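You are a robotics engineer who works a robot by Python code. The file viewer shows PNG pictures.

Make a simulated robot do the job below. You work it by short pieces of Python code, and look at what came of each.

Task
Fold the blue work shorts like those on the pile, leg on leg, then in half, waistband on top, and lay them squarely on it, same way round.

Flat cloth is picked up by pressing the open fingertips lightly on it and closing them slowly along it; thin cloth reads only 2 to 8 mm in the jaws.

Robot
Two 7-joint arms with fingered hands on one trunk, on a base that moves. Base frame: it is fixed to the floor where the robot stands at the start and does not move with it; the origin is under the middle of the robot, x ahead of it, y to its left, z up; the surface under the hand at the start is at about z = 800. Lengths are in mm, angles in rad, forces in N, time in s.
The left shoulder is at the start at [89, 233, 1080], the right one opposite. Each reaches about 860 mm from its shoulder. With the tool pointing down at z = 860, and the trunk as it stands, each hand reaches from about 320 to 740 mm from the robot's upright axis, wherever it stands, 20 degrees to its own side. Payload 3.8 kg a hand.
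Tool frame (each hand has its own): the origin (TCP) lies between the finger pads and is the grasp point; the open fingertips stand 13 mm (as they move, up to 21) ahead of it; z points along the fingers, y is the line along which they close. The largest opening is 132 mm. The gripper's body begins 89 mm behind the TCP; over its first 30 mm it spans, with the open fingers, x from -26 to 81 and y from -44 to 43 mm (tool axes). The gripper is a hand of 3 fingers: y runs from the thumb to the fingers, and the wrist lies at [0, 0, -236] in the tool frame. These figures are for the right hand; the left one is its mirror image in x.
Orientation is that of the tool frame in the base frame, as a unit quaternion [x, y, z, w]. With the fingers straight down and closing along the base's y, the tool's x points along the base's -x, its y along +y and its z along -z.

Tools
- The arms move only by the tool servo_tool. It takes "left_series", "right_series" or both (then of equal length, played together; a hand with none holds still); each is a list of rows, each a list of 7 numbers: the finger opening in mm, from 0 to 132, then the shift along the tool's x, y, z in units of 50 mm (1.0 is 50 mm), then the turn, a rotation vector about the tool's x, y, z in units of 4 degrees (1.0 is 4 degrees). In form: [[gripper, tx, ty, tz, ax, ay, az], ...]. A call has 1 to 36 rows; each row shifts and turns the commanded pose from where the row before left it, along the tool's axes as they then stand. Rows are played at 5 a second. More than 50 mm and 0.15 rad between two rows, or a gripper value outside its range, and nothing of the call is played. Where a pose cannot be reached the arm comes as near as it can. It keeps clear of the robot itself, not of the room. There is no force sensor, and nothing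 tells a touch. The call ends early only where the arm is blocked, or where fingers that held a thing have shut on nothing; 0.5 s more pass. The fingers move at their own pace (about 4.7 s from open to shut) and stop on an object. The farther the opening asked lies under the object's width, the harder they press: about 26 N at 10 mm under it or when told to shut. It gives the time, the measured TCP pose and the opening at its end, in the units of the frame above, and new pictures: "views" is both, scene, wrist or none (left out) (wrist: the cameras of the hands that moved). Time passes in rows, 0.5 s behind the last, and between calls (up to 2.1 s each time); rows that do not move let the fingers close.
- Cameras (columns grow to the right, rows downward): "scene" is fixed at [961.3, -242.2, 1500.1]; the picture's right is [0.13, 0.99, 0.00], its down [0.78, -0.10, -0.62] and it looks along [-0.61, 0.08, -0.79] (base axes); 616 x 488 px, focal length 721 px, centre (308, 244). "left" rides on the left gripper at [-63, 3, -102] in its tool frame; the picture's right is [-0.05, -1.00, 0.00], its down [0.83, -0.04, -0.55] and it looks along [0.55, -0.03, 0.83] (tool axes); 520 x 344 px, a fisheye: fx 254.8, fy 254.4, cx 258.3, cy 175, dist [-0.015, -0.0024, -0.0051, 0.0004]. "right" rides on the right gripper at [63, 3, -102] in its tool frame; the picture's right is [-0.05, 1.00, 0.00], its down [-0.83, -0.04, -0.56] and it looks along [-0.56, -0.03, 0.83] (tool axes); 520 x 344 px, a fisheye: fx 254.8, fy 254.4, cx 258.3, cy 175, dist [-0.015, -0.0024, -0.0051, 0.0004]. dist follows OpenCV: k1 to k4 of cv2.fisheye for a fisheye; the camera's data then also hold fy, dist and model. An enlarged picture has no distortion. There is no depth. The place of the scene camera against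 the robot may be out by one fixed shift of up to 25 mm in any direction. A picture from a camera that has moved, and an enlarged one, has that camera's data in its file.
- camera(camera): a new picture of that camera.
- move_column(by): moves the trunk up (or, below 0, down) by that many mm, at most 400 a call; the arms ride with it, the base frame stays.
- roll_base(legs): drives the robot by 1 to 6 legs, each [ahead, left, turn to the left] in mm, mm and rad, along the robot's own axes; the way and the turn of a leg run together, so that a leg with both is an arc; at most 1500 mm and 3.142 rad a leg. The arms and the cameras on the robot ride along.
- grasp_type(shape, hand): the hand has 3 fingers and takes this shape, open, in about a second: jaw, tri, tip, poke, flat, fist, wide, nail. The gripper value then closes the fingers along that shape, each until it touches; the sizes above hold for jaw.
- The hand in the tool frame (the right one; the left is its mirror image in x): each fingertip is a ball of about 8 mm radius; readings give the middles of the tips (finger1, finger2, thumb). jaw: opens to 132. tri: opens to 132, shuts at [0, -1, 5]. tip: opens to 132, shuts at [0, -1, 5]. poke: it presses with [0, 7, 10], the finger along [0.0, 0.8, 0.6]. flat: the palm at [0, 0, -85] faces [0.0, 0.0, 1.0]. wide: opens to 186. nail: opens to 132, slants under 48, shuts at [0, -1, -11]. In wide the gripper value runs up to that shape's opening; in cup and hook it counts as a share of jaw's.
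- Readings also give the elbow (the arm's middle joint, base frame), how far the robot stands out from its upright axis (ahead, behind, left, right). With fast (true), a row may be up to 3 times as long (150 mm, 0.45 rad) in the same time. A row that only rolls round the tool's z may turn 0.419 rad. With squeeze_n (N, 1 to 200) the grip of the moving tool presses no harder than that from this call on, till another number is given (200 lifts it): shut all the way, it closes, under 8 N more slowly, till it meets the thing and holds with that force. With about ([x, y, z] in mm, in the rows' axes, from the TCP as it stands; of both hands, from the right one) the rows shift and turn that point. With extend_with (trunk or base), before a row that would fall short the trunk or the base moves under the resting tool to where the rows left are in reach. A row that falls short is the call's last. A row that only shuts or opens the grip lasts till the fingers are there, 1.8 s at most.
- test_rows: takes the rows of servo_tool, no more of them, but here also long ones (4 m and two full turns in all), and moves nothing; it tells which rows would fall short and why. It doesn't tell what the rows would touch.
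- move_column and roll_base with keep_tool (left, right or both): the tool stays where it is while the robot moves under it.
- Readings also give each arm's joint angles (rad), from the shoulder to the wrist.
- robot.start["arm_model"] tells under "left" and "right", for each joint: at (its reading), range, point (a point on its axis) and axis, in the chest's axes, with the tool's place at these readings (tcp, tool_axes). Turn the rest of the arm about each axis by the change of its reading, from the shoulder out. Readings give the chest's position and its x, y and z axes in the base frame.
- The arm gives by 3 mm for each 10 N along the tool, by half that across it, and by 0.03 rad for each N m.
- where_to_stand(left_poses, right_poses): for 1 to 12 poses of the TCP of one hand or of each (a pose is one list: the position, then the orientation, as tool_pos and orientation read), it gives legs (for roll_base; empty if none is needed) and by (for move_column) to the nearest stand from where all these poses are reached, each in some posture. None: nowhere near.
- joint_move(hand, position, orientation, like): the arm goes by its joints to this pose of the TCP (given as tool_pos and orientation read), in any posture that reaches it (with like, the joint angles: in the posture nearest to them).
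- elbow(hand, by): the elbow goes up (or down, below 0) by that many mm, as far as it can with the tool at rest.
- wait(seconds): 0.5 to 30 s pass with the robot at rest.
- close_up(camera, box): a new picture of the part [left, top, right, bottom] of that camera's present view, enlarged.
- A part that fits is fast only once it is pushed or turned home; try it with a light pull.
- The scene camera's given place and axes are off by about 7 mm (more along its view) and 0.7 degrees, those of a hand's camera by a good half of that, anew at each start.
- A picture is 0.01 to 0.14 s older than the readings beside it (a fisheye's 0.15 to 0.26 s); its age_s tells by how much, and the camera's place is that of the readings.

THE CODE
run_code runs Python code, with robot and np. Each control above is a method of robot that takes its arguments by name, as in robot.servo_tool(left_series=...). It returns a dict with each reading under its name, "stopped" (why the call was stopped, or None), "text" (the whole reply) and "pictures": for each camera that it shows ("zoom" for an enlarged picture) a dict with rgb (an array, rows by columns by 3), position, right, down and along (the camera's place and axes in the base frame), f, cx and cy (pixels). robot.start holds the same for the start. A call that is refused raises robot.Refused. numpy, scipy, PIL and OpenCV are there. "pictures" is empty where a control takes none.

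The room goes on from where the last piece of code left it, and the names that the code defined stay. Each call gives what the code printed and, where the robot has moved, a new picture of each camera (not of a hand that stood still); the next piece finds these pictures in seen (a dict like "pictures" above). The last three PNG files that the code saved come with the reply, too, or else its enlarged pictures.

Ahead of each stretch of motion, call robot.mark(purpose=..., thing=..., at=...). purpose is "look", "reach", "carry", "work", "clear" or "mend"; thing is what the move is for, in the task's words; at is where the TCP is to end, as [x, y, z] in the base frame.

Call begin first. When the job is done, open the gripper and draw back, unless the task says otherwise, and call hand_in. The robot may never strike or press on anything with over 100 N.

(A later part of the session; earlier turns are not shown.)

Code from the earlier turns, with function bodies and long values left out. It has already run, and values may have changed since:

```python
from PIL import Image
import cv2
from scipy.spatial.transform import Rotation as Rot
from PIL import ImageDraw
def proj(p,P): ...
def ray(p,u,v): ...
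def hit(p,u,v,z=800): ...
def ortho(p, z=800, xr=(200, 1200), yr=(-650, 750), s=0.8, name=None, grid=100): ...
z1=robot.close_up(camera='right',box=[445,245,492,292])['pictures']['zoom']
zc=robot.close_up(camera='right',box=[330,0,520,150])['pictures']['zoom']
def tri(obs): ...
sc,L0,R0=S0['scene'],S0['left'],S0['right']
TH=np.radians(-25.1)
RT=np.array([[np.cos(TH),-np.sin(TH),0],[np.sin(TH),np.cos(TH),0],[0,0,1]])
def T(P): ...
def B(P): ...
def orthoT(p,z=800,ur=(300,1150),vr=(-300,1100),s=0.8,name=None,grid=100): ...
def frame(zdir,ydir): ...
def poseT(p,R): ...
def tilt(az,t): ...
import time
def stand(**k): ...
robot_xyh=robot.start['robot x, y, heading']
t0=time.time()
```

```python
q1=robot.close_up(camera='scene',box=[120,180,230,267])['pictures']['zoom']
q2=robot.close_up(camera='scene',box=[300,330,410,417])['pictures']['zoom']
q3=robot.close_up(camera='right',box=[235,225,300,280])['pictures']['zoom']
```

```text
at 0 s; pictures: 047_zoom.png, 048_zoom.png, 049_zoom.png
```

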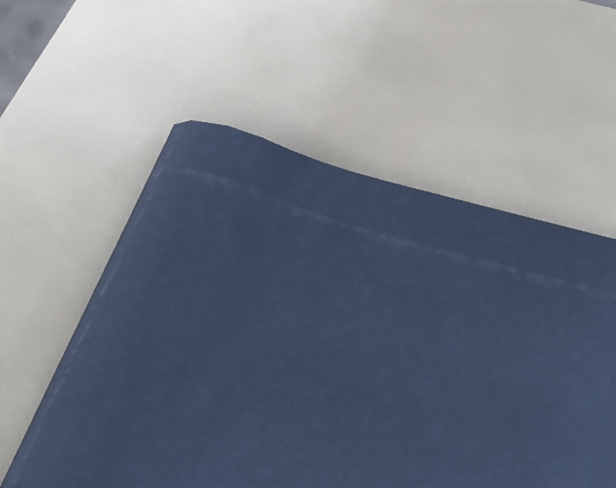

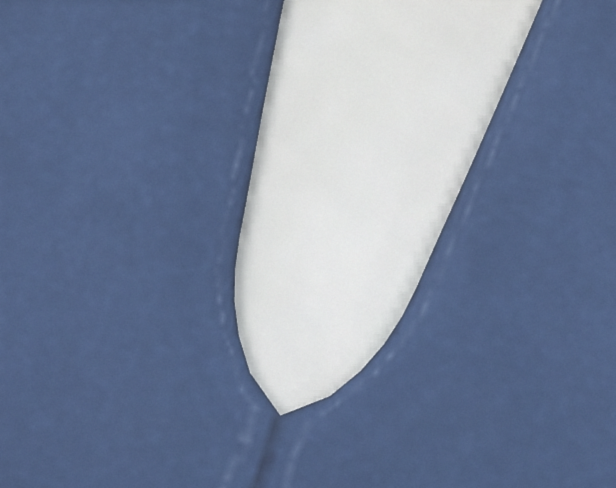

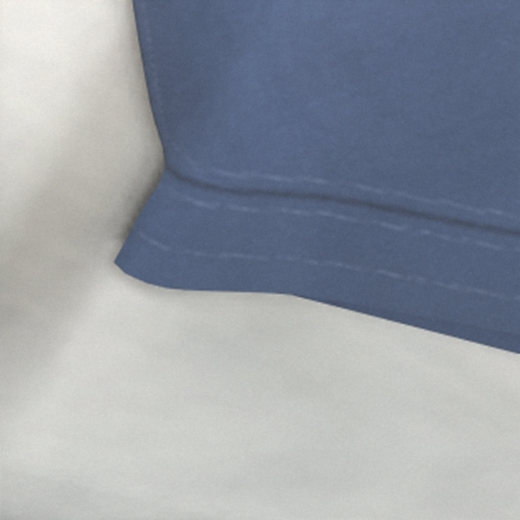

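```python
def mask_blue(rgb):
    r,g,b=[rgb[...,i].astype(float) for i in range(3)]
    return ((b-r)>22)&((b-g)>12)&(b<190)
def outlineT(p,z=803,ur=(380,1000),vr=(-260,560),s=2):
    im=np.array(orthoT(p,z=z,ur=ur,vr=vr,s=s,grid=0))
    m=mask_blue(im).astype(np.uint8); m=cv2.morphologyEx(m,cv2.MORPH_OPEN,np.ones((5,5),np.uint8))
    cs,_=cv2.findContours(m,cv2.RETR_EXTERNAL,cv2.CHAIN_APPROX_NONE)
    return [np.stack([ur[1]-(c[:,0,1]+.5)/s,vr[1]-(c[:,0,0]+.5)/s],1) for c in cs if len(c)>300]
zl=robot.close_up(camera='left',box=[120,0,470,200])['pictures']['zoom']
zr=robot.close_up(camera='right',box=[240,0,400,280])['pictures']['zoom']
def plotT(items,name,ur=(380,1000),vr=(-260,560),s=1.5,bg=None):
    I=bg if bg is not None else Image.new('RGB',(int((vr[1]-vr[0])*s),int((ur[1]-ur[0])*s)),'white'); d=ImageDraw.Draw(I)
    if bg is None:
        for x in range(int(np.ceil(ur[0]/50)*50),ur[1],50): d.line([(0,(ur[1]-x)*s),(I.width,(ur[1]-x)*s)],fill=(220,220,220)); d.text((2,(ur[1]-x)*s),str(x),fill='black')
        for y in range(int(np.ceil(vr[0]/50)*50),vr[1],50): d.line([((vr[1]-y)*s,0),((vr[1]-y)*s,I.height)],fill=(220,220,220)); d.text(((vr[1]-y)*s,2),str(y),fill='black')
    for cs,col in items:
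        for c in cs: d.line([((vr[1]-q[1])*s,(ur[1]-q[0])*s) for q in c],fill=col)
    I.save(name)
oS,oL,oR=outlineT(sc),outlineT(L0),outlineT(R0)
plotT([(oS,'black'),(oL,'red'),(oR,'blue'),(outlineT(zr),'cyan')],'a.png')
orthoT(zr,z=803,ur=(400,1000),vr=(-260,300),s=1.6,name='b.png',grid=50)
```

```text
at 0 s; pictures: a.png, b.png
```

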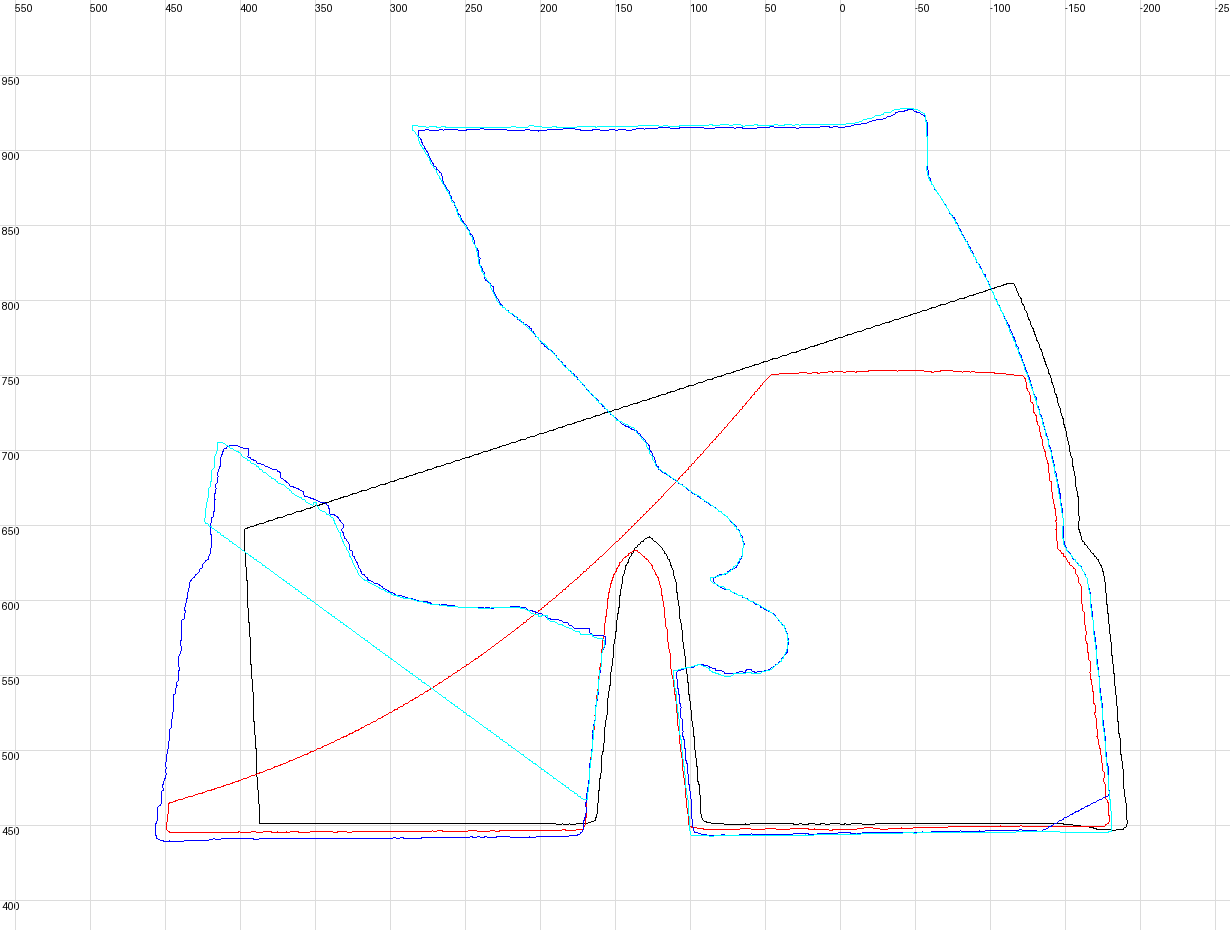

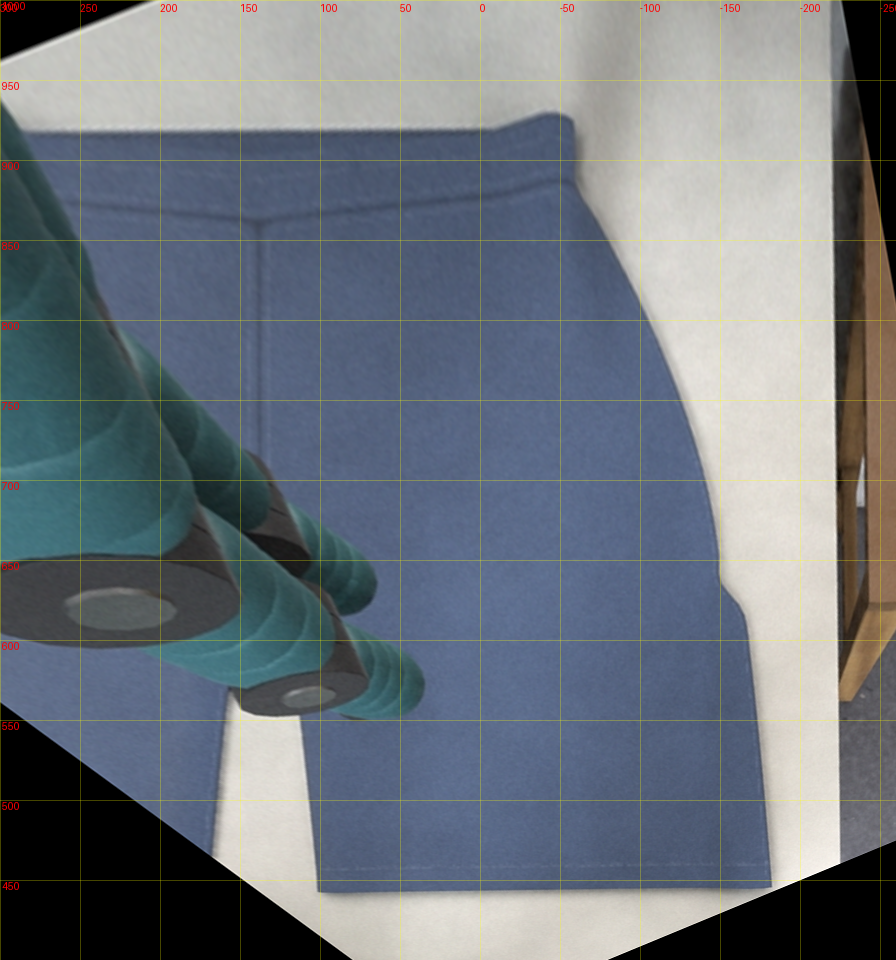

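```python
state=dict(robot.start)
def upd(r):
    for k,v in r.items():
        if k not in('pictures','text','stopped'): state[k]=v
    return r
def Rz(a): return Rot.from_euler('z',a).as_matrix()
def cur(h):  # table frame pose
    return T(state[h+'_tool_pos']), RT.T@Rot.from_quat(state[h+'_orientation']).as_matrix()
def standT():
    x,y,h=state['robot x, y, heading']; p=T([x,y,0]); return np.array([p[0],p[1],np.degrees(h-TH)])
def torob(S,p,R):
    M=Rz(np.radians(S[2])); return M.T@(np.asarray(p,float)-[S[0],S[1],0]), M.T@R
def fromrob(S,p,R):
    M=Rz(np.radians(S[2])); return M@p+[S[0],S[1],0], M@R
def rows_from(p,R,way):
    rows=[]
    for g,p2,R2 in way:
        t=R.T@(np.asarray(p2,float)-p)/50; a=Rot.from_matrix(R.T@R2).as_rotvec()/np.radians(4)
        rows.append([float(g)]+[float(x) for x in t]+[float(x) for x in a]); p,R=np.asarray(p2,float),R2
    return rows
def test(left=None,right=None):
    # lists of (stand,p,R) in the table frame, played as if the base stood at each stand
    k={}; Sn=standT()
    for h,w in (('left',left),('right',right)):
        if w: k[h+'_series']=rows_from(*cur(h),[(40,)+fromrob(Sn,*torob(S,p,R)) for S,p,R in w])
    return robot.test_rows(**k)
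DOWN=frame([0,0,-1],[0,1,0])
S1=(185,-20,-10)
r=test(left=[(S1,[893,-20,900],DOWN),(S1,[893,-20,818],DOWN)],right=[(S1,[480,-140,900],DOWN),(S1,[480,-140,818],DOWN)])
print(r['text']); print(r.keys())
```

```text
every row is in reach
left fingertips at the last pose, as now bent (base frame): [[699.0, 196.0, 813.0], [676.0, 192.0, 813.0], [713.0, 47.0, 814.0]]
right fingertips at the last pose, as now bent (base frame): [[289.0, 3.0, 813.0], [313.0, 7.0, 813.0], [327.0, -142.0, 814.0]]
dict_keys(['stopped', 'text', 'every row is in reach', 'left fingertips at the last pose, as now bent (base frame)', 'right fingertips at the last pose, as now bent (base frame)', 'pictures'])
at 0 s; pictures: scene
```

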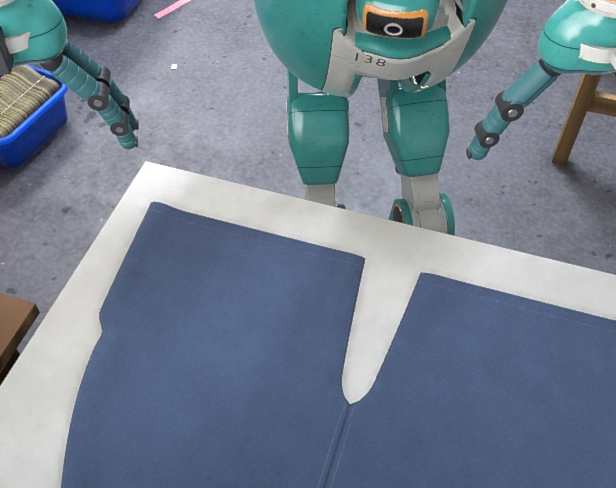

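```python
def ok(r): return r['text'].startswith('every row')
t0=time.time()
def tiltR(az,t,y=[0,1,0]): return frame(tilt(az,t),y)
print('start')
for h in (0,-10,-20,-30):
    for u0 in (160,190,220):
        s=''
        for v0 in (-50,0,50,100,150,200,250):
            S=(u0,v0,h)
            a=test(left=[(S,[893,-20,900],DOWN),(S,[893,-20,818],DOWN)],right=[(S,[480,-140,900],DOWN),(S,[480,-140,818],DOWN)])
            s+=' %d:%s'%(v0,'Y' if ok(a) else '.')
        print(h,u0,s,round(time.time()-t0))
print(a['text'])
```

```text
start
0 160  -50:. 0:. 50:. 100:. 150:. 200:. 250:. 2
0 190  -50:. 0:. 50:. 100:. 150:. 200:. 250:. 4
0 220  -50:. 0:. 50:. 100:. 150:. 200:. 250:. 6
-10 160  -50:. 0:. 50:. 100:. 150:. 200:. 250:. 7
-10 190  -50:Y 0:. 50:. 100:. 150:. 200:. 250:. 8
-10 220  -50:. 0:. 50:. 100:. 150:. 200:. 250:. 9
-20 160  -50:Y 0:Y 50:. 100:. 150:. 200:. 250:. 10
-20 190  -50:Y 0:Y 50:Y 100:. 150:. 200:. 250:. 11
-20 220  -50:Y 0:Y 50:Y 100:Y 150:. 200:. 250:. 12
-30 160  -50:Y 0:Y 50:Y 100:Y 150:. 200:. 250:. 13
-30 190  -50:Y 0:Y 50:Y 100:Y 150:Y 200:. 250:. 13
-30 220  -50:Y 0:Y 50:Y 100:Y 150:Y 200:Y 250:. 14
left hand would fall short: row 1, 2 (row 1: the arm is stretched; short by 33.0 mm and 0.07 rad; no clear posture reaches the last pose from here; it does with the base 100.0 mm ahead and 0.0 to the left; it does with the tool turned by [-0.454, -0.262, 0.0] rad about the base axes; with extend_with the robot looks for a place from which the rows are in reach)
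left fingertips at the last pose, as now bent (base frame): [[694.0, 171.0, 813.0], [673.0, 159.0, 813.0], [758.0, 36.0, 814.0]]
right fingertips at the last pose, as now bent (base frame): [[375.0, -151.0, 813.0], [396.0, -139.0, 813.0], [460.0, -274.0, 814.0]]
at 0 s; pictures: scene
```

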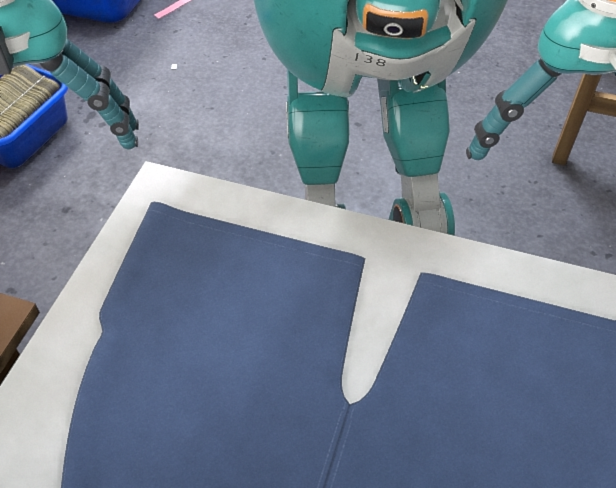

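```python
t0=time.time()
for tl in (0,25):
  print('end, far tilt',tl)
  for h in (0,-10,-20,-30):
    for u0 in (140,170,200):
        s=''
        for v0 in (250,300,350,400,450,500):
            S=(u0,v0,h); Rf=tiltR(-20,tl)
            a=test(left=[(S,[893,261,900],Rf),(S,[893,261,825],Rf)],right=[(S,[480,330,950],DOWN),(S,[480,381,825],DOWN)])
            s+=' %d:%s'%(v0,'Y' if ok(a) else '.')
        print(h,u0,s,round(time.time()-t0))
```

```text
end, far tilt 0
0 140  250:. 300:. 350:. 400:. 450:. 500:. 2
0 170  250:. 300:. 350:. 400:. 450:. 500:. 3
0 200  250:. 300:. 350:. 400:. 450:. 500:. 5
-10 140  250:. 300:. 350:. 400:. 450:. 500:. 6
-10 170  250:. 300:. 350:. 400:. 450:. 500:. 8
-10 200  250:. 300:. 350:. 400:. 450:. 500:. 9
-20 140  250:. 300:. 350:. 400:. 450:. 500:. 11
-20 170  250:. 300:Y 350:. 400:. 450:. 500:. 12
-20 200  250:. 300:Y 350:Y 400:. 450:. 500:. 13
-30 140  250:. 300:. 350:Y 400:. 450:. 500:. 14
-30 170  250:. 300:Y 350:Y 400:Y 450:. 500:. 15
-30 200  250:. 300:Y 350:Y 400:Y 450:Y 500:. 15
end, far tilt 25
0 140  250:Y 300:. 350:. 400:. 450:. 500:. 17
0 170  250:. 300:. 350:. 400:. 450:. 500:. 18
0 200  250:. 300:. 350:. 400:. 450:. 500:. 19
-10 140  250:Y 300:Y 350:Y 400:Y 450:. 500:. 20
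-10 170  250:Y 300:Y 350:Y 400:Y 450:. 500:. 20
-10 200  250:. 300:. 350:. 400:. 450:. 500:. 21
-20 140  250:Y 300:Y 350:Y 400:Y 450:Y 500:. 22
-20 170  250:Y 300:Y 350:Y 400:Y 450:Y 500:Y 22
-20 200  250:Y 300:Y 350:Y 400:Y 450:Y 500:Y 22
-30 140  250:Y 300:Y 350:Y 400:Y 450:Y 500:Y 23
-30 170  250:. 300:Y 350:Y 400:Y 450:Y 500:Y 23
-30 200  250:. 300:Y 350:Y 400:Y 450:Y 500:Y 24
at 0 s; pictures: scene
```

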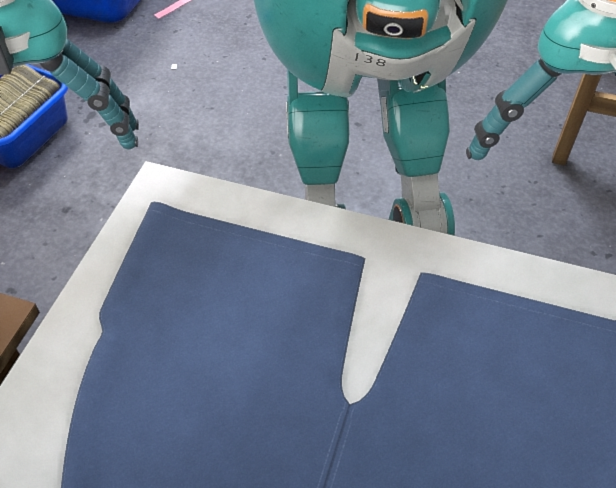

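```python
S=(0,0,0)
print(test(left=[(S,[500,0,900],DOWN)],right=[(S,[500,0,900],DOWN)])['text'][:500]);print()
for x in (300,260,220,180):
  for y in (0,100,200):
    r=test(left=[(S,[600,450,900],DOWN)]*3,right=[(S,[450,y,900],frame([0,0,-1],[-.45,.9,0])),(S,[x,y,950],frame([0,0,-1],[-.45,.9,0])),(S,[x,y,825],frame([0,0,-1],[-.45,.9,0]))])
    print(x,y,r['text'].split('\n')[0][:140])
print(test(left=[(S,[690,100,830],DOWN)]*2,right=[(S,[330,0,900],DOWN),(S,[330,220,830],DOWN)])['text'][:300])
```

```text
right hand would fall short: row 1 (row 1: the arm would meet the other arm; short by 62.0 mm and 0.0 rad; the last pose is in reach with the trunk moved by 100.0 mm; with extend_with the robot looks for a place from which the rows are in reach)
left fingertips at the last pose, as now bent (base frame): [[515.0, 73.0, 895.0], [491.0, 73.0, 895.0], [502.0, -76.0, 896.0]]
right fingertips at the last pose, as now bent (base frame): [[491.0, 73.0, 895.0], [515.0, 72.0, 895.0], [502.0, -77.0, 896.0

300 0 every row is in reach
300 100 every row is in reach
300 200 every row is in reach
260 0 every row is in reach
260 100 every row is in reach
260 200 every row is in reach
220 0 right hand would fall short: row 3 (row 3: the arm would meet the robot's body; short by 110.0 mm and 0.0 rad; the last pose is in reach wit
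220 100 right hand would fall short: row 3 (row 3: the arm would meet the robot's body; short by 76.0 mm and 0.0 rad; another posture of the arm rea
220 200 every row is in reach
180 0 right hand would fall short: row 2, 3 (row 2: the arm would meet the robot's body; short by 38.0 mm and 0.0 rad; no clear posture reaches th
180 100 right hand would fall short: row 2, 3 (row 2: joint 1, 7 at its end (1 is at the shoulder); short by 30.0 mm and 0.0 rad; the last pose is i
180 200 right hand would fall short: row 2, 3 (row 2: the arm would meet the other arm; short by 17.0 mm and 0.0 rad; the last pose is in reach with
right hand would fall short: row 2 (row 2: the arm would meet the other arm; short by 100.0 mm and 0.0 rad; another posture of the arm reaches the last pose; with extend_with the robot looks for a place from which the rows are in reach)
left fingertips at the last pose, as now bent (base frame): [[7
at 0 s; pictures: scene
```

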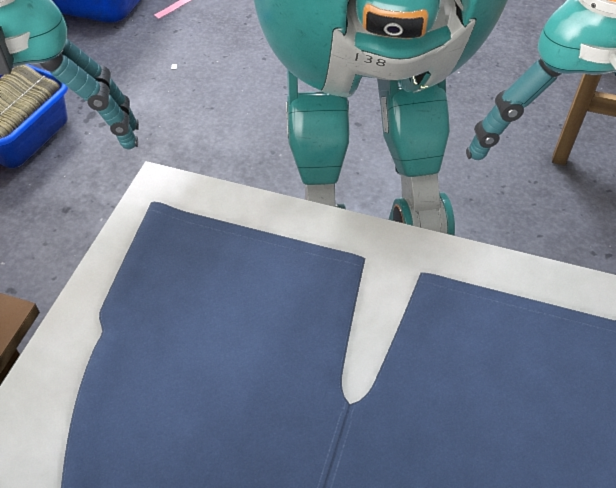

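```python
for S1,S2 in [((190,110,-27),(190,350,-27)),((180,100,-27),(180,340,-27)),((185,90,-25),(185,330,-25)),((195,120,-28),(195,360,-28)),((180,120,-30),(180,360,-30))]:
    L=[(S1,[893,-20,900],DOWN),(S1,[893,-20,812],DOWN),(S1,[893,1,812],DOWN),(S1,[893,16,870],DOWN),(S2,[893,256,870],DOWN),(S2,[893,266,825],DOWN),(S2,[893,320,900],DOWN)]
    Rr=[(S1,[485,-140,900],DOWN),(S1,[485,-140,812],DOWN),(S1,[485,-119,812],DOWN),(S1,[485,16,980],DOWN),(S2,[485,256,980],DOWN),(S2,[485,386,825],DOWN),(S2,[485,400,900],DOWN)]
    print(S1,S2,test(L,Rr)['text'].split('left fingertips')[0][:400])
```

```text
(190, 110, -27) (190, 350, -27) every row is in reach

(180, 100, -27) (180, 340, -27) every row is in reach

(185, 90, -25) (185, 330, -25) every row is in reach

(195, 120, -28) (195, 360, -28) every row is in reach

(180, 120, -30) (180, 360, -30) every row is in reach
at 0 s; pictures: scene
```

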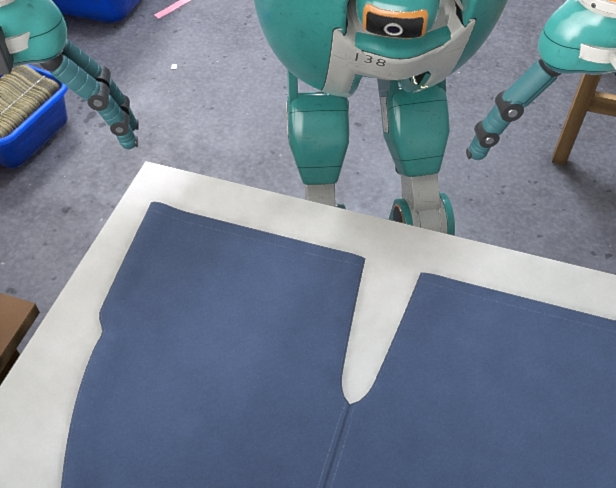

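```python
def leg_to(S,S0=None):
    S0=standT() if S0 is None else S0
    d=Rz(np.radians(S0[2]))[:2,:2].T@(np.array(S[:2],float)-S0[:2]); th=np.radians(S[2]-S0[2])
    if abs(th)>1e-4:
        V=np.array([[np.sin(th),-(1-np.cos(th))],[1-np.cos(th),np.sin(th)]])/th; d=np.linalg.solve(V,d)
    return [float(d[0]),float(d[1]),float(th)]
def show(r=None):
    if r is not None and r.get('stopped'): print('STOPPED',r['stopped'])
    print('t',state['time_s'],'stand',standT(),'chest',state['chest position'],state['chest axes'][0])
    for h in('left','right'):
        p,R=cur(h); print(h,p,'z',(R[:,2]).round(2).tolist(),'y',(R[:,1]).round(2).tolist(),'w',state[h+'_width'],'q',np.round(state[h+'_joint angles'],2).tolist(),'elb',T(state[h+'_elbow']),'tips',state[h+'_fingertips'])
S1=(185,100,-26)
robot.mark(purpose='reach',thing='blue work shorts',at=B([485,-140,815]).tolist())
lg=leg_to(S1); print(lg)
r=upd(robot.roll_base(legs=[lg])); show(r); print(r['text'])
```

```text
[187.90901129728456, 104.3670397489502, -0.8898632477691024]
t 2.8 stand [180.  101.6 -25.8] chest [232.6, -20.3, 1067.6] [0.5572, -0.6913, -0.46]
left [ 659.2  -73.3 1032.8] z [-0.01, 0.0, -1.0] y [0.44, 0.9, -0.0] w 131.9 q [2.31, 0.87, -1.25, 1.52, -1.23, 1.79, -0.35] elb [ 661.8  216.2 1193.9] tips [[-11.0, 74.8, 5.2], [12.0, 73.6, 4.5], [-0.1, -74.2, 3.2]]
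right [ 402.6 -466.  1041.2] z [0.01, 0.0, -1.0] y [0.43, 0.9, 0.01] w 131.9 q [2.62, 1.78, -1.77, 1.74, -1.19, 1.81, 2.05] elb [ 115.6 -449.6 1193.9] tips [[11.8, 73.8, 4.9], [-11.5, 74.0, 5.3], [0.3, -75.3, 4.2]]
time_s: 2.8
left_tool_pos: [565.9, -346.0, 1032.8]
left_orientation: [0.431, 0.902, 0.0, -0.003]
left_width: 131.9
left_shape: jaw
left_fingertips: [[-11.0, 74.8, 5.2], [12.0, 73.6, 4.5], [-0.1, -74.2, 3.2]]
left_joint angles: [2.307, 0.866, -1.248, 1.515, -1.23, 1.794, -0.351]
left_elbow: [691.0, -84.9, 1193.9]
right_tool_pos: [166.9, -592.8, 1041.2]
right_orientation: [0.429, 0.903, 0.002, 0.003]
right_width: 131.9
right_shape: jaw
right_fingertips: [[11.8, 73.8, 4.9], [-11.5, 74.0, 5.3], [0.3, -75.3, 4.2]]
right_joint angles: [2.615, 1.778, -1.773, 1.737, -1.194, 1.813, 2.054]
right_elbow: [-86.1, -456.2, 1193.9]
trunk travel left (down, up): [-368.0, 113.0]
robot x, y, heading: [206.1, 15.7, -0.889]
stands out: [590.0, 280.0, 380.0, 590.0]
chest position: [232.6, -20.3, 1067.6]
chest axes: [[0.5572, -0.6913, -0.46], [0.7786, 0.6275, 0.0001], [0.2886, -0.3582, 0.8879]]
at 3 s; pictures: scene, right, left
```

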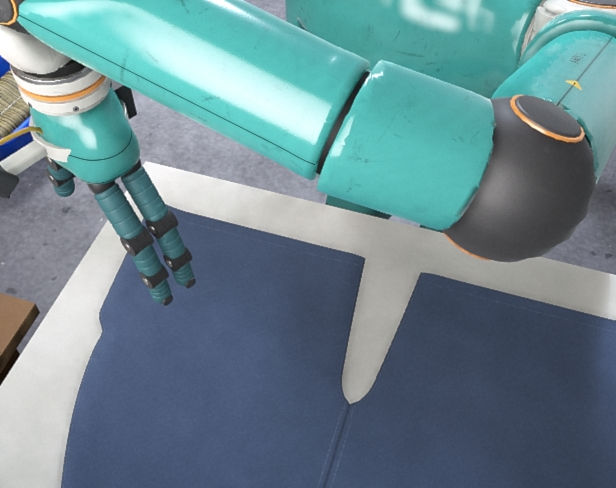

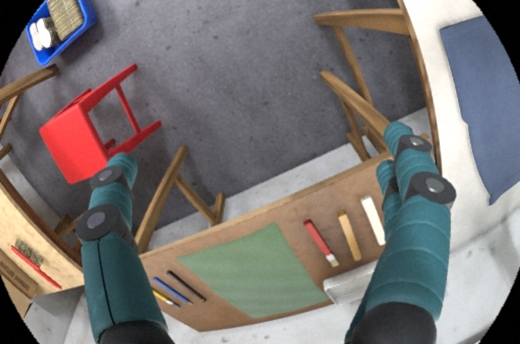

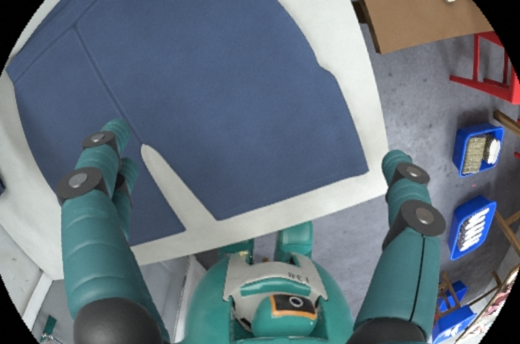

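```python
L1,R1=seen['left'],seen['right']
zl1=robot.close_up(camera='left',box=[130,40,400,250])['pictures']['zoom']
zl2=robot.close_up(camera='left',box=[0,0,190,250])['pictures']['zoom']
orthoT(L1,z=803,ur=(350,1000),vr=(-260,560),s=1.3,name='a.png',grid=50)
plotT([(oL,'red'),(oR,'blue'),(outlineT(L1),'green'),(outlineT(zl1),'black'),(outlineT(R1),'orange')],'b.png')
Image.fromarray(zl2['rgb']).save('c.png')
```

```text
at 3 s; pictures: a.png, b.png, c.png
```

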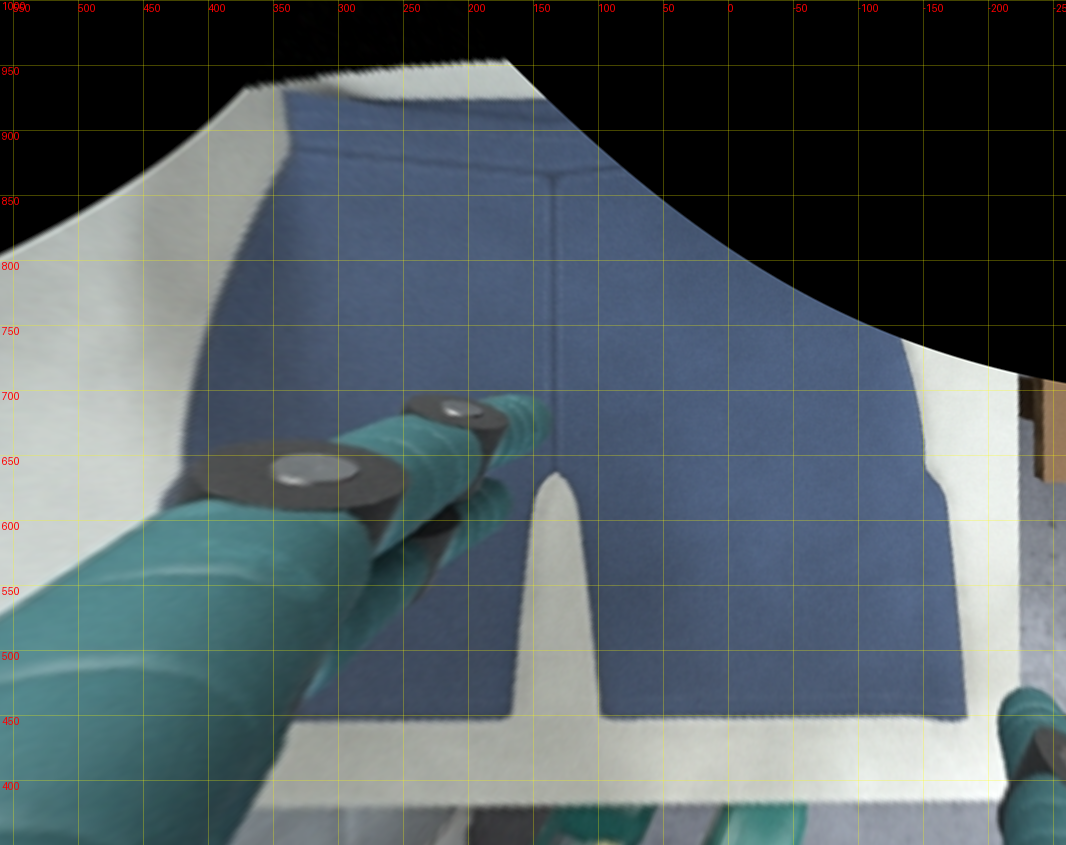

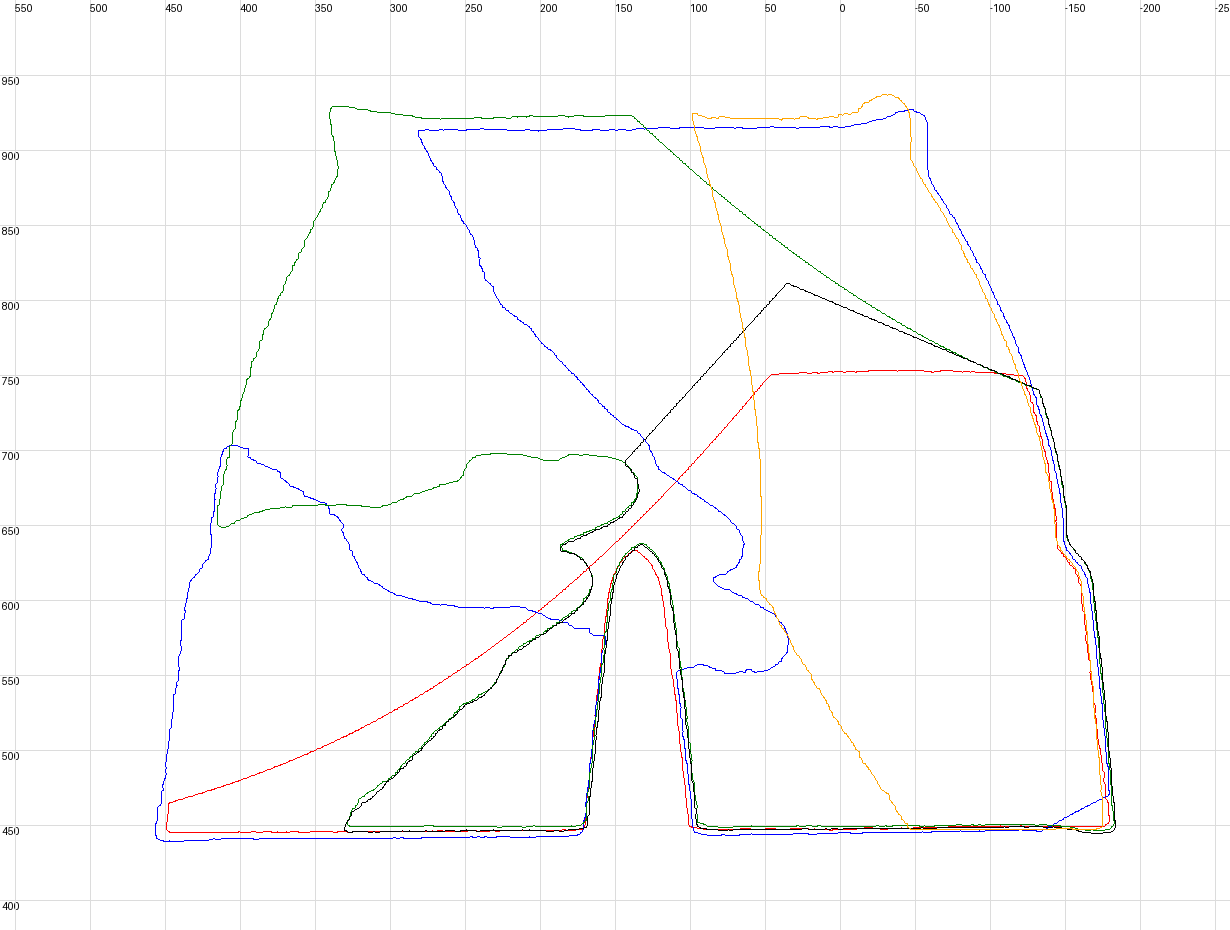

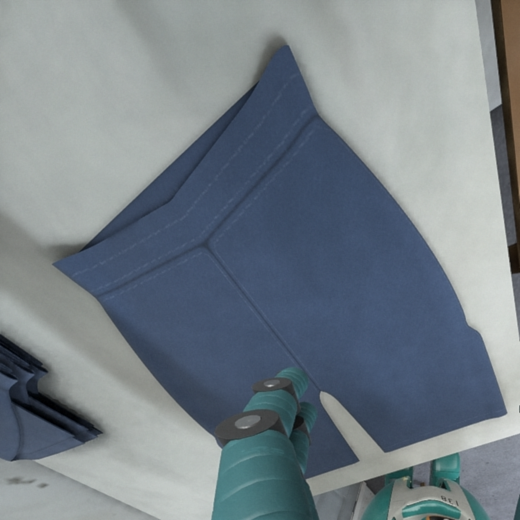

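```python
zp1=robot.close_up(camera='left',box=[0,120,40,230])['pictures']['zoom']
zp2=robot.close_up(camera='left',box=[0,150,20,200])['pictures']['zoom']
zh=robot.close_up(camera='left',box=[30,270,90,344])['pictures']['zoom']
for z in (zp1,zp2,zh): print(z['f'],z['cx'],z['cy'])
```

```text
689.9 1278.1 259.8
1565.4 2705.5 259.8
311.4 667.6 -148.0
at 3 s; pictures: 309_zoom.png, 310_zoom.png, 311_zoom.png
```

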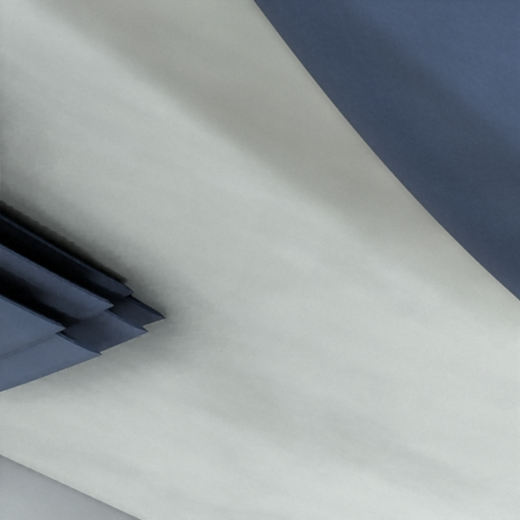

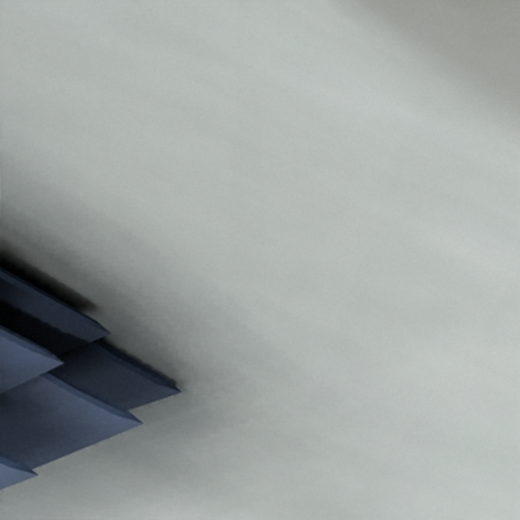

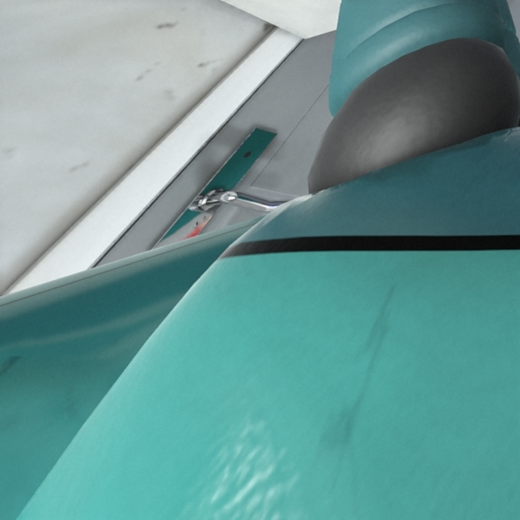

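```python
def hitv(p,u,v,vv):
    o=T(p['position']); d=T(ray(p,u,v)); return o+d*(vv-o[1])/d[1]
for nm,uv,vv in [('handle plate',(228,192),930),('handle knee',(230,197),875),('handle end',(280,208),875),('key',(200,205),900),('table corner',(303,38),915)]:
    print(nm,hitv(zh,*uv,vv))
def triT(o): 
    X,res=tri(o); return T(X),res
print('bottom hem corner',triT([(z1,221,131),(zp1,166,318)]))
print('mid hem corner',triT([(z1,238,145),(zp1,145,331)]))
print('top hem corner',triT([(z1,273,170),(zp1,101,355)]))
print('top inner hem corner',triT([(z1,235,185),(zp1,63,331)]))
orthoT(zl2,z=850,ur=(650,1100),vr=(500,950),s=2,name='a.png',grid=50)
orthoT(zl2,z=803,ur=(400,1100),vr=(-260,560),s=1.3,name='b.png',grid=50)
show()
```

```text
handle plate [ 279.2  930.  1013.2]
handle knee [ 294.8  875.  1024.3]
handle end [ 211.2  875.  1026.9]
key [ 314.4  900.  1034.3]
table corner [367.7 915.  796.4]
bottom hem corner (array([738.6, 653.1, 795.9]), array([2., 2.]))
mid hem corner (array([737. , 649.4, 808.5]), array([1.9, 1.9]))
top hem corner (array([735.9, 656.1, 825.9]), array([1.7, 1.7]))
top inner hem corner (array([754.1, 639.6, 830.7]), array([1., 1.]))
t 2.8 stand [180.  101.6 -25.8] chest [232.6, -20.3, 1067.6] [0.5572, -0.6913, -0.46]
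left [ 659.2  -73.3 1032.8] z [-0.01, 0.0, -1.0] y [0.44, 0.9, -0.0] w 131.9 q [2.31, 0.87, -1.25, 1.52, -1.23, 1.79, -0.35] elb [ 661.8  216.2 1193.9] tips [[-11.0, 74.8, 5.2], [12.0, 73.6, 4.5], [-0.1, -74.2, 3.2]]
right [ 402.6 -466.  1041.2] z [0.01, 0.0, -1.0] y [0.43, 0.9, 0.01] w 131.9 q [2.62, 1.78, -1.77, 1.74, -1.19, 1.81, 2.05] elb [ 115.6 -449.6 1193.9] tips [[11.8, 73.8, 4.9], [-11.5, 74.0, 5.3], [0.3, -75.3, 4.2]]
at 3 s; pictures: a.png, b.png
```

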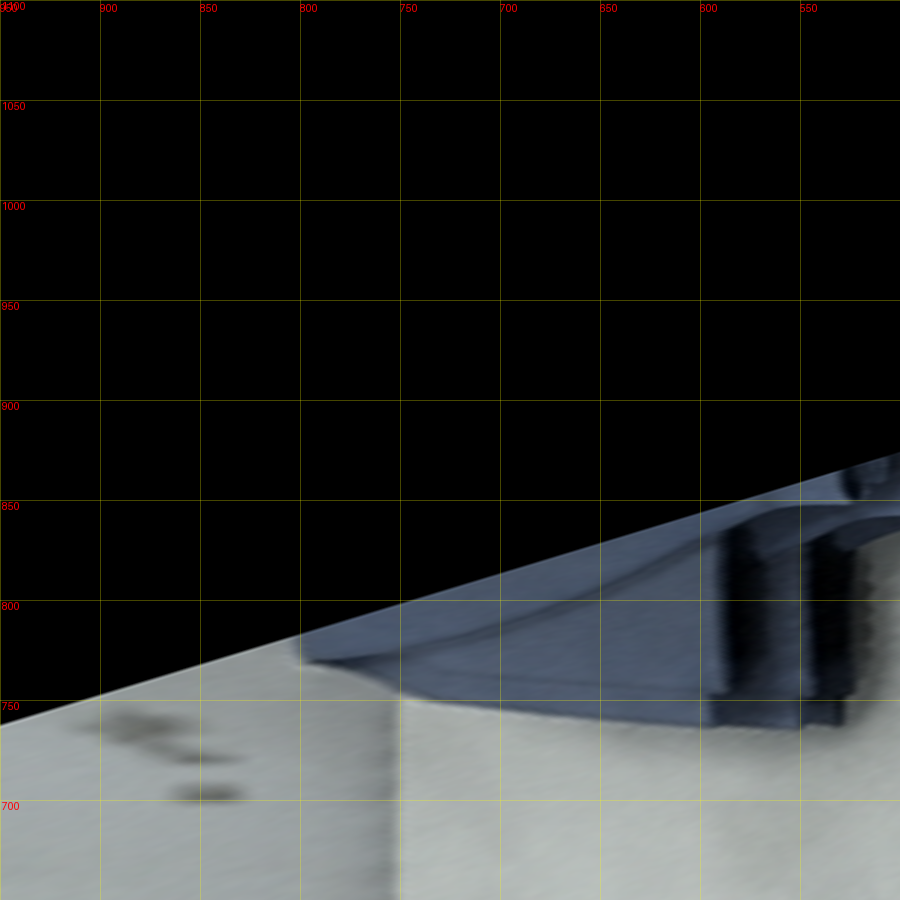

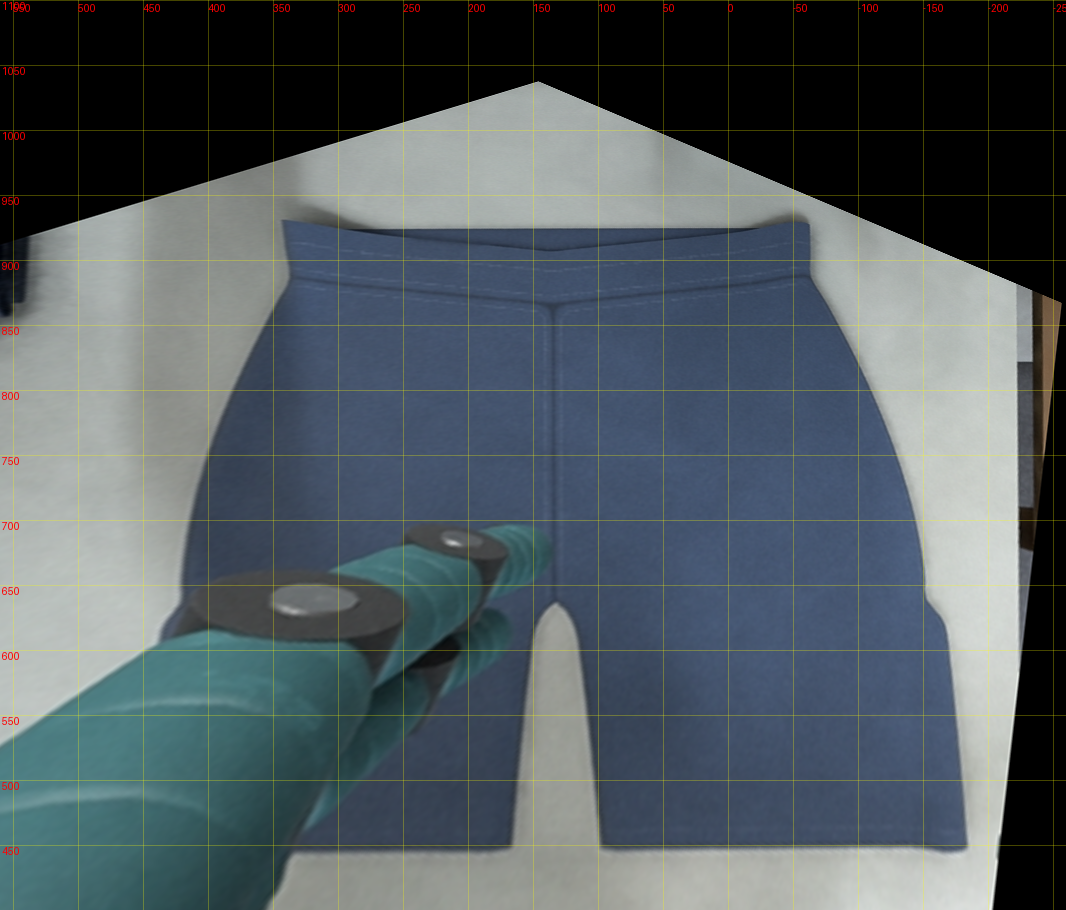

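```python
from scipy.interpolate import CubicSpline, PchipInterpolator
from scipy.spatial.transform import RotationSpline, Slerp
cmd={}   # last commanded pose per hand, table frame
def path(h,way,n,ease=True,start=None,ts=None):
    # way: list of (opening,p,R); smooth path of n rows from the present pose
    p0,R0_=start if start is not None else cur(h)
    P=np.array([p0]+[np.asarray(w[1],float) for w in way]); Rs=Rot.from_matrix([R0_]+[w[2] for w in way])
    G=np.array([way[0][0]]+[w[0] for w in way],float)
    if ts is None:
        d=np.maximum(np.linalg.norm(np.diff(P,axis=0),axis=1),1e-3); ts=np.r_[0,np.cumsum(d)]/d.sum()
    s=np.arange(1,n+1)/n
    if ease: s=0.4*s+0.6*(3*s**2-2*s**3)
    s=np.clip(s,0,1)
    Pp=PchipInterpolator(ts,P)(s); Rr=Slerp(ts,Rs)(s).as_matrix(); Gg=np.interp(s,ts,G)
    return [(Gg[i],Pp[i],Rr[i]) for i in range(n)]
def play(left=None,right=None,views='wrist',check=True,start=None,**kw):
    k={}
    for h,w in (('left',left),('right',right)):
        if w: k[h+'_series']=rows_from(*(start[h] if start else cur(h)),w)
    for h,rows in k.items():
        a=np.array(rows); assert np.linalg.norm(a[:,1:4],axis=1).max()<=1.0 and np.linalg.norm(a[:,4:],axis=1).max()*np.radians(4)<=0.15,(h,np.linalg.norm(a[:,1:4],axis=1).max()*50,np.linalg.norm(a[:,4:],axis=1).max()*4)
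    if check:
        t=robot.test_rows(**k)
        if not ok(t): print('NOT PLAYED',t['text']); return None
    r=upd(robot.servo_tool(views=views,**k,**kw))
    for h,w in (('left',left),('right',right)):
        if w: cmd[h]=(np.array(w[-1][1],float),w[-1][2]); print(h,'err',cur(h)[0]-cmd[h][0])
    show(r); return r
robot.mark(purpose='reach',thing='blue work shorts, right side seam at waistband and hem',at=B([485,-140,815]).tolist())
Lw=path('left',[(46,[850,-28,960],DOWN),(46,[897,-21,860],DOWN)],16)
Rw=path('right',[(46,[470,-210,950],DOWN),(46,[485,-141,860],DOWN)],16)
r=play(Lw,Rw)
```

```text
left err [ 0.7  0.  -0.7]
right err [ 0.9 -0.2  0. ]
t 6.5 stand [180.3 101.7 -26. ] chest [233.2, -20.8, 1067.6] [0.5568, -0.6913, -0.4604]
left [897.7 -21.  859.3] z [0.0, -0.0, -1.0] y [0.0, 1.0, -0.0] w 46.2 q [2.02, 0.71, -1.39, 0.65, -1.47, 1.57, -0.74] elb [ 675.2  180.5 1092.2] tips [[-11.6, 30.4, 5.0], [12.4, 31.3, 4.6], [0.1, -32.5, 4.4]]
right [ 485.9 -141.2  860. ] z [0.0, 0.0, -1.0] y [-0.0, 1.0, 0.0] w 44.5 q [2.4, 1.02, -1.79, 2.23, -1.34, 1.16, 2.72] elb [ 346.  -380.2 1208.8] tips [[11.7, 31.6, 4.9], [-11.6, 31.3, 5.3], [0.2, -32.5, 4.2]]
at 6 s; pictures: scene, right, left
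```

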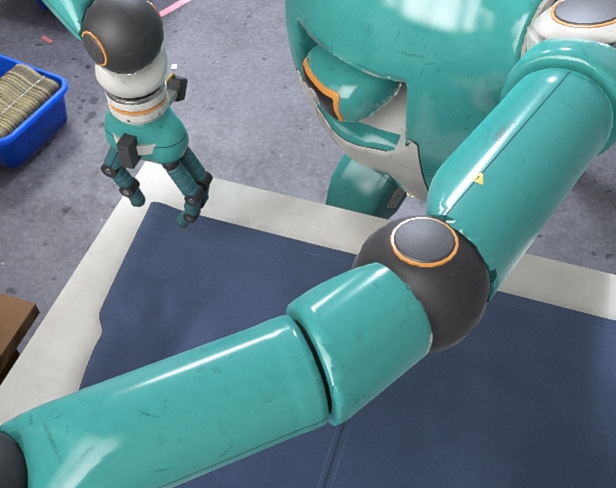

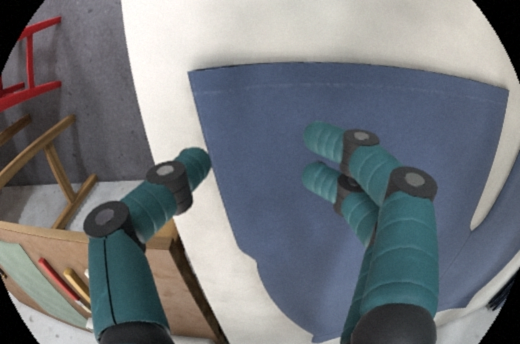

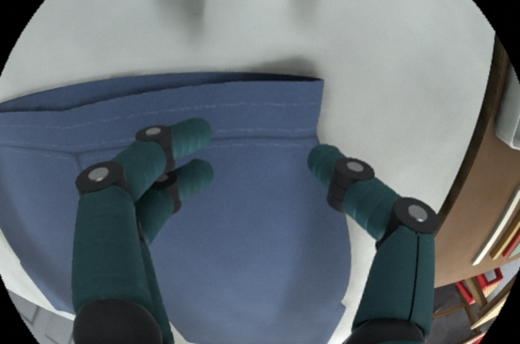

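```python
L2,R2=seen['left'],seen['right']
def tipsB(h):
    R=Rot.from_quat(state[h+'_orientation']).as_matrix(); return np.array(state[h+'_tool_pos'])+np.array(state[h+'_fingertips'])@R.T
def annot(p,pts,name,sc_=2,r=3):
    I=Image.fromarray(p['rgb']).resize((p['rgb'].shape[1]*sc_,p['rgb'].shape[0]*sc_),Image.LANCZOS); d=ImageDraw.Draw(I)
    for P,col in pts:
        for u,v in np.atleast_2d(proj(p,P)): d.ellipse([u*sc_-r,v*sc_-r,u*sc_+r,v*sc_+r],outline=col,width=2)
    I.save(name)
zL=robot.close_up(camera='left',box=[150,40,370,220])['pictures']['zoom']
zR=robot.close_up(camera='right',box=[160,40,380,220])['pictures']['zoom']
for h,z,nm in(('left',zL,'a.png'),('right',zR,'b.png')):
    t=tipsB(h); g=t.copy(); g[:,2]=803
    annot(z,[(t,'red'),(g,'yellow')],nm)
print('R outer hem',triT([(R2,188.5,72),(L1,367,174),(L0,450,190)]))
print('R inner hem',triT([(R2,508.5,89),(L1,217,220.5),(L0,361,121.5),(R0,448,81)]))
print('R inner hem, right only',triT([(R2,508.5,89),(R0,448,81)]), 'left only',triT([(L1,217,220.5),(L0,361,121.5)]))
print('seam junction',triT([(L2,78,153),(L1,75,24)]),triT([(L2,78,153),(R0,343,254.5)]))
print('waist corner',triT([(L2,324,80),(zl2,287,44)]))
print('band lower corner',triT([(L2,317.5,137),(zl2,318,116)]))
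plotT([(oL,'red'),(outlineT(zl2),'black'),(outlineT(L2),'green'),(outlineT(R2),'orange')],'c.png')
```

```text
R outer hem (array([ 447.6, -179.6,  808.1]), array([1.9, 1.7, 2. ]))
R inner hem (array([445.1,  98.8, 801.7]), array([1. , 1.7, 2.4, 2.9]))
R inner hem, right only (array([443.4,  98.3, 803.2]), array([0.9, 0.9])) left only (array([447.1,  98.1, 801.3]), array([0.3, 0.3]))
seam junction (array([866.6, 136.5, 796.9]), array([0.5, 0.5])) (array([863.7, 144.5, 794.7]), array([3.9, 3.9]))
waist corner (array([929. , -62.3, 801.8]), array([0.3, 0.3]))
band lower corner (array([887.4, -63.5, 801.3]), array([0.8, 0.8]))
at 6 s; pictures: a.png, b.png, c.png
```

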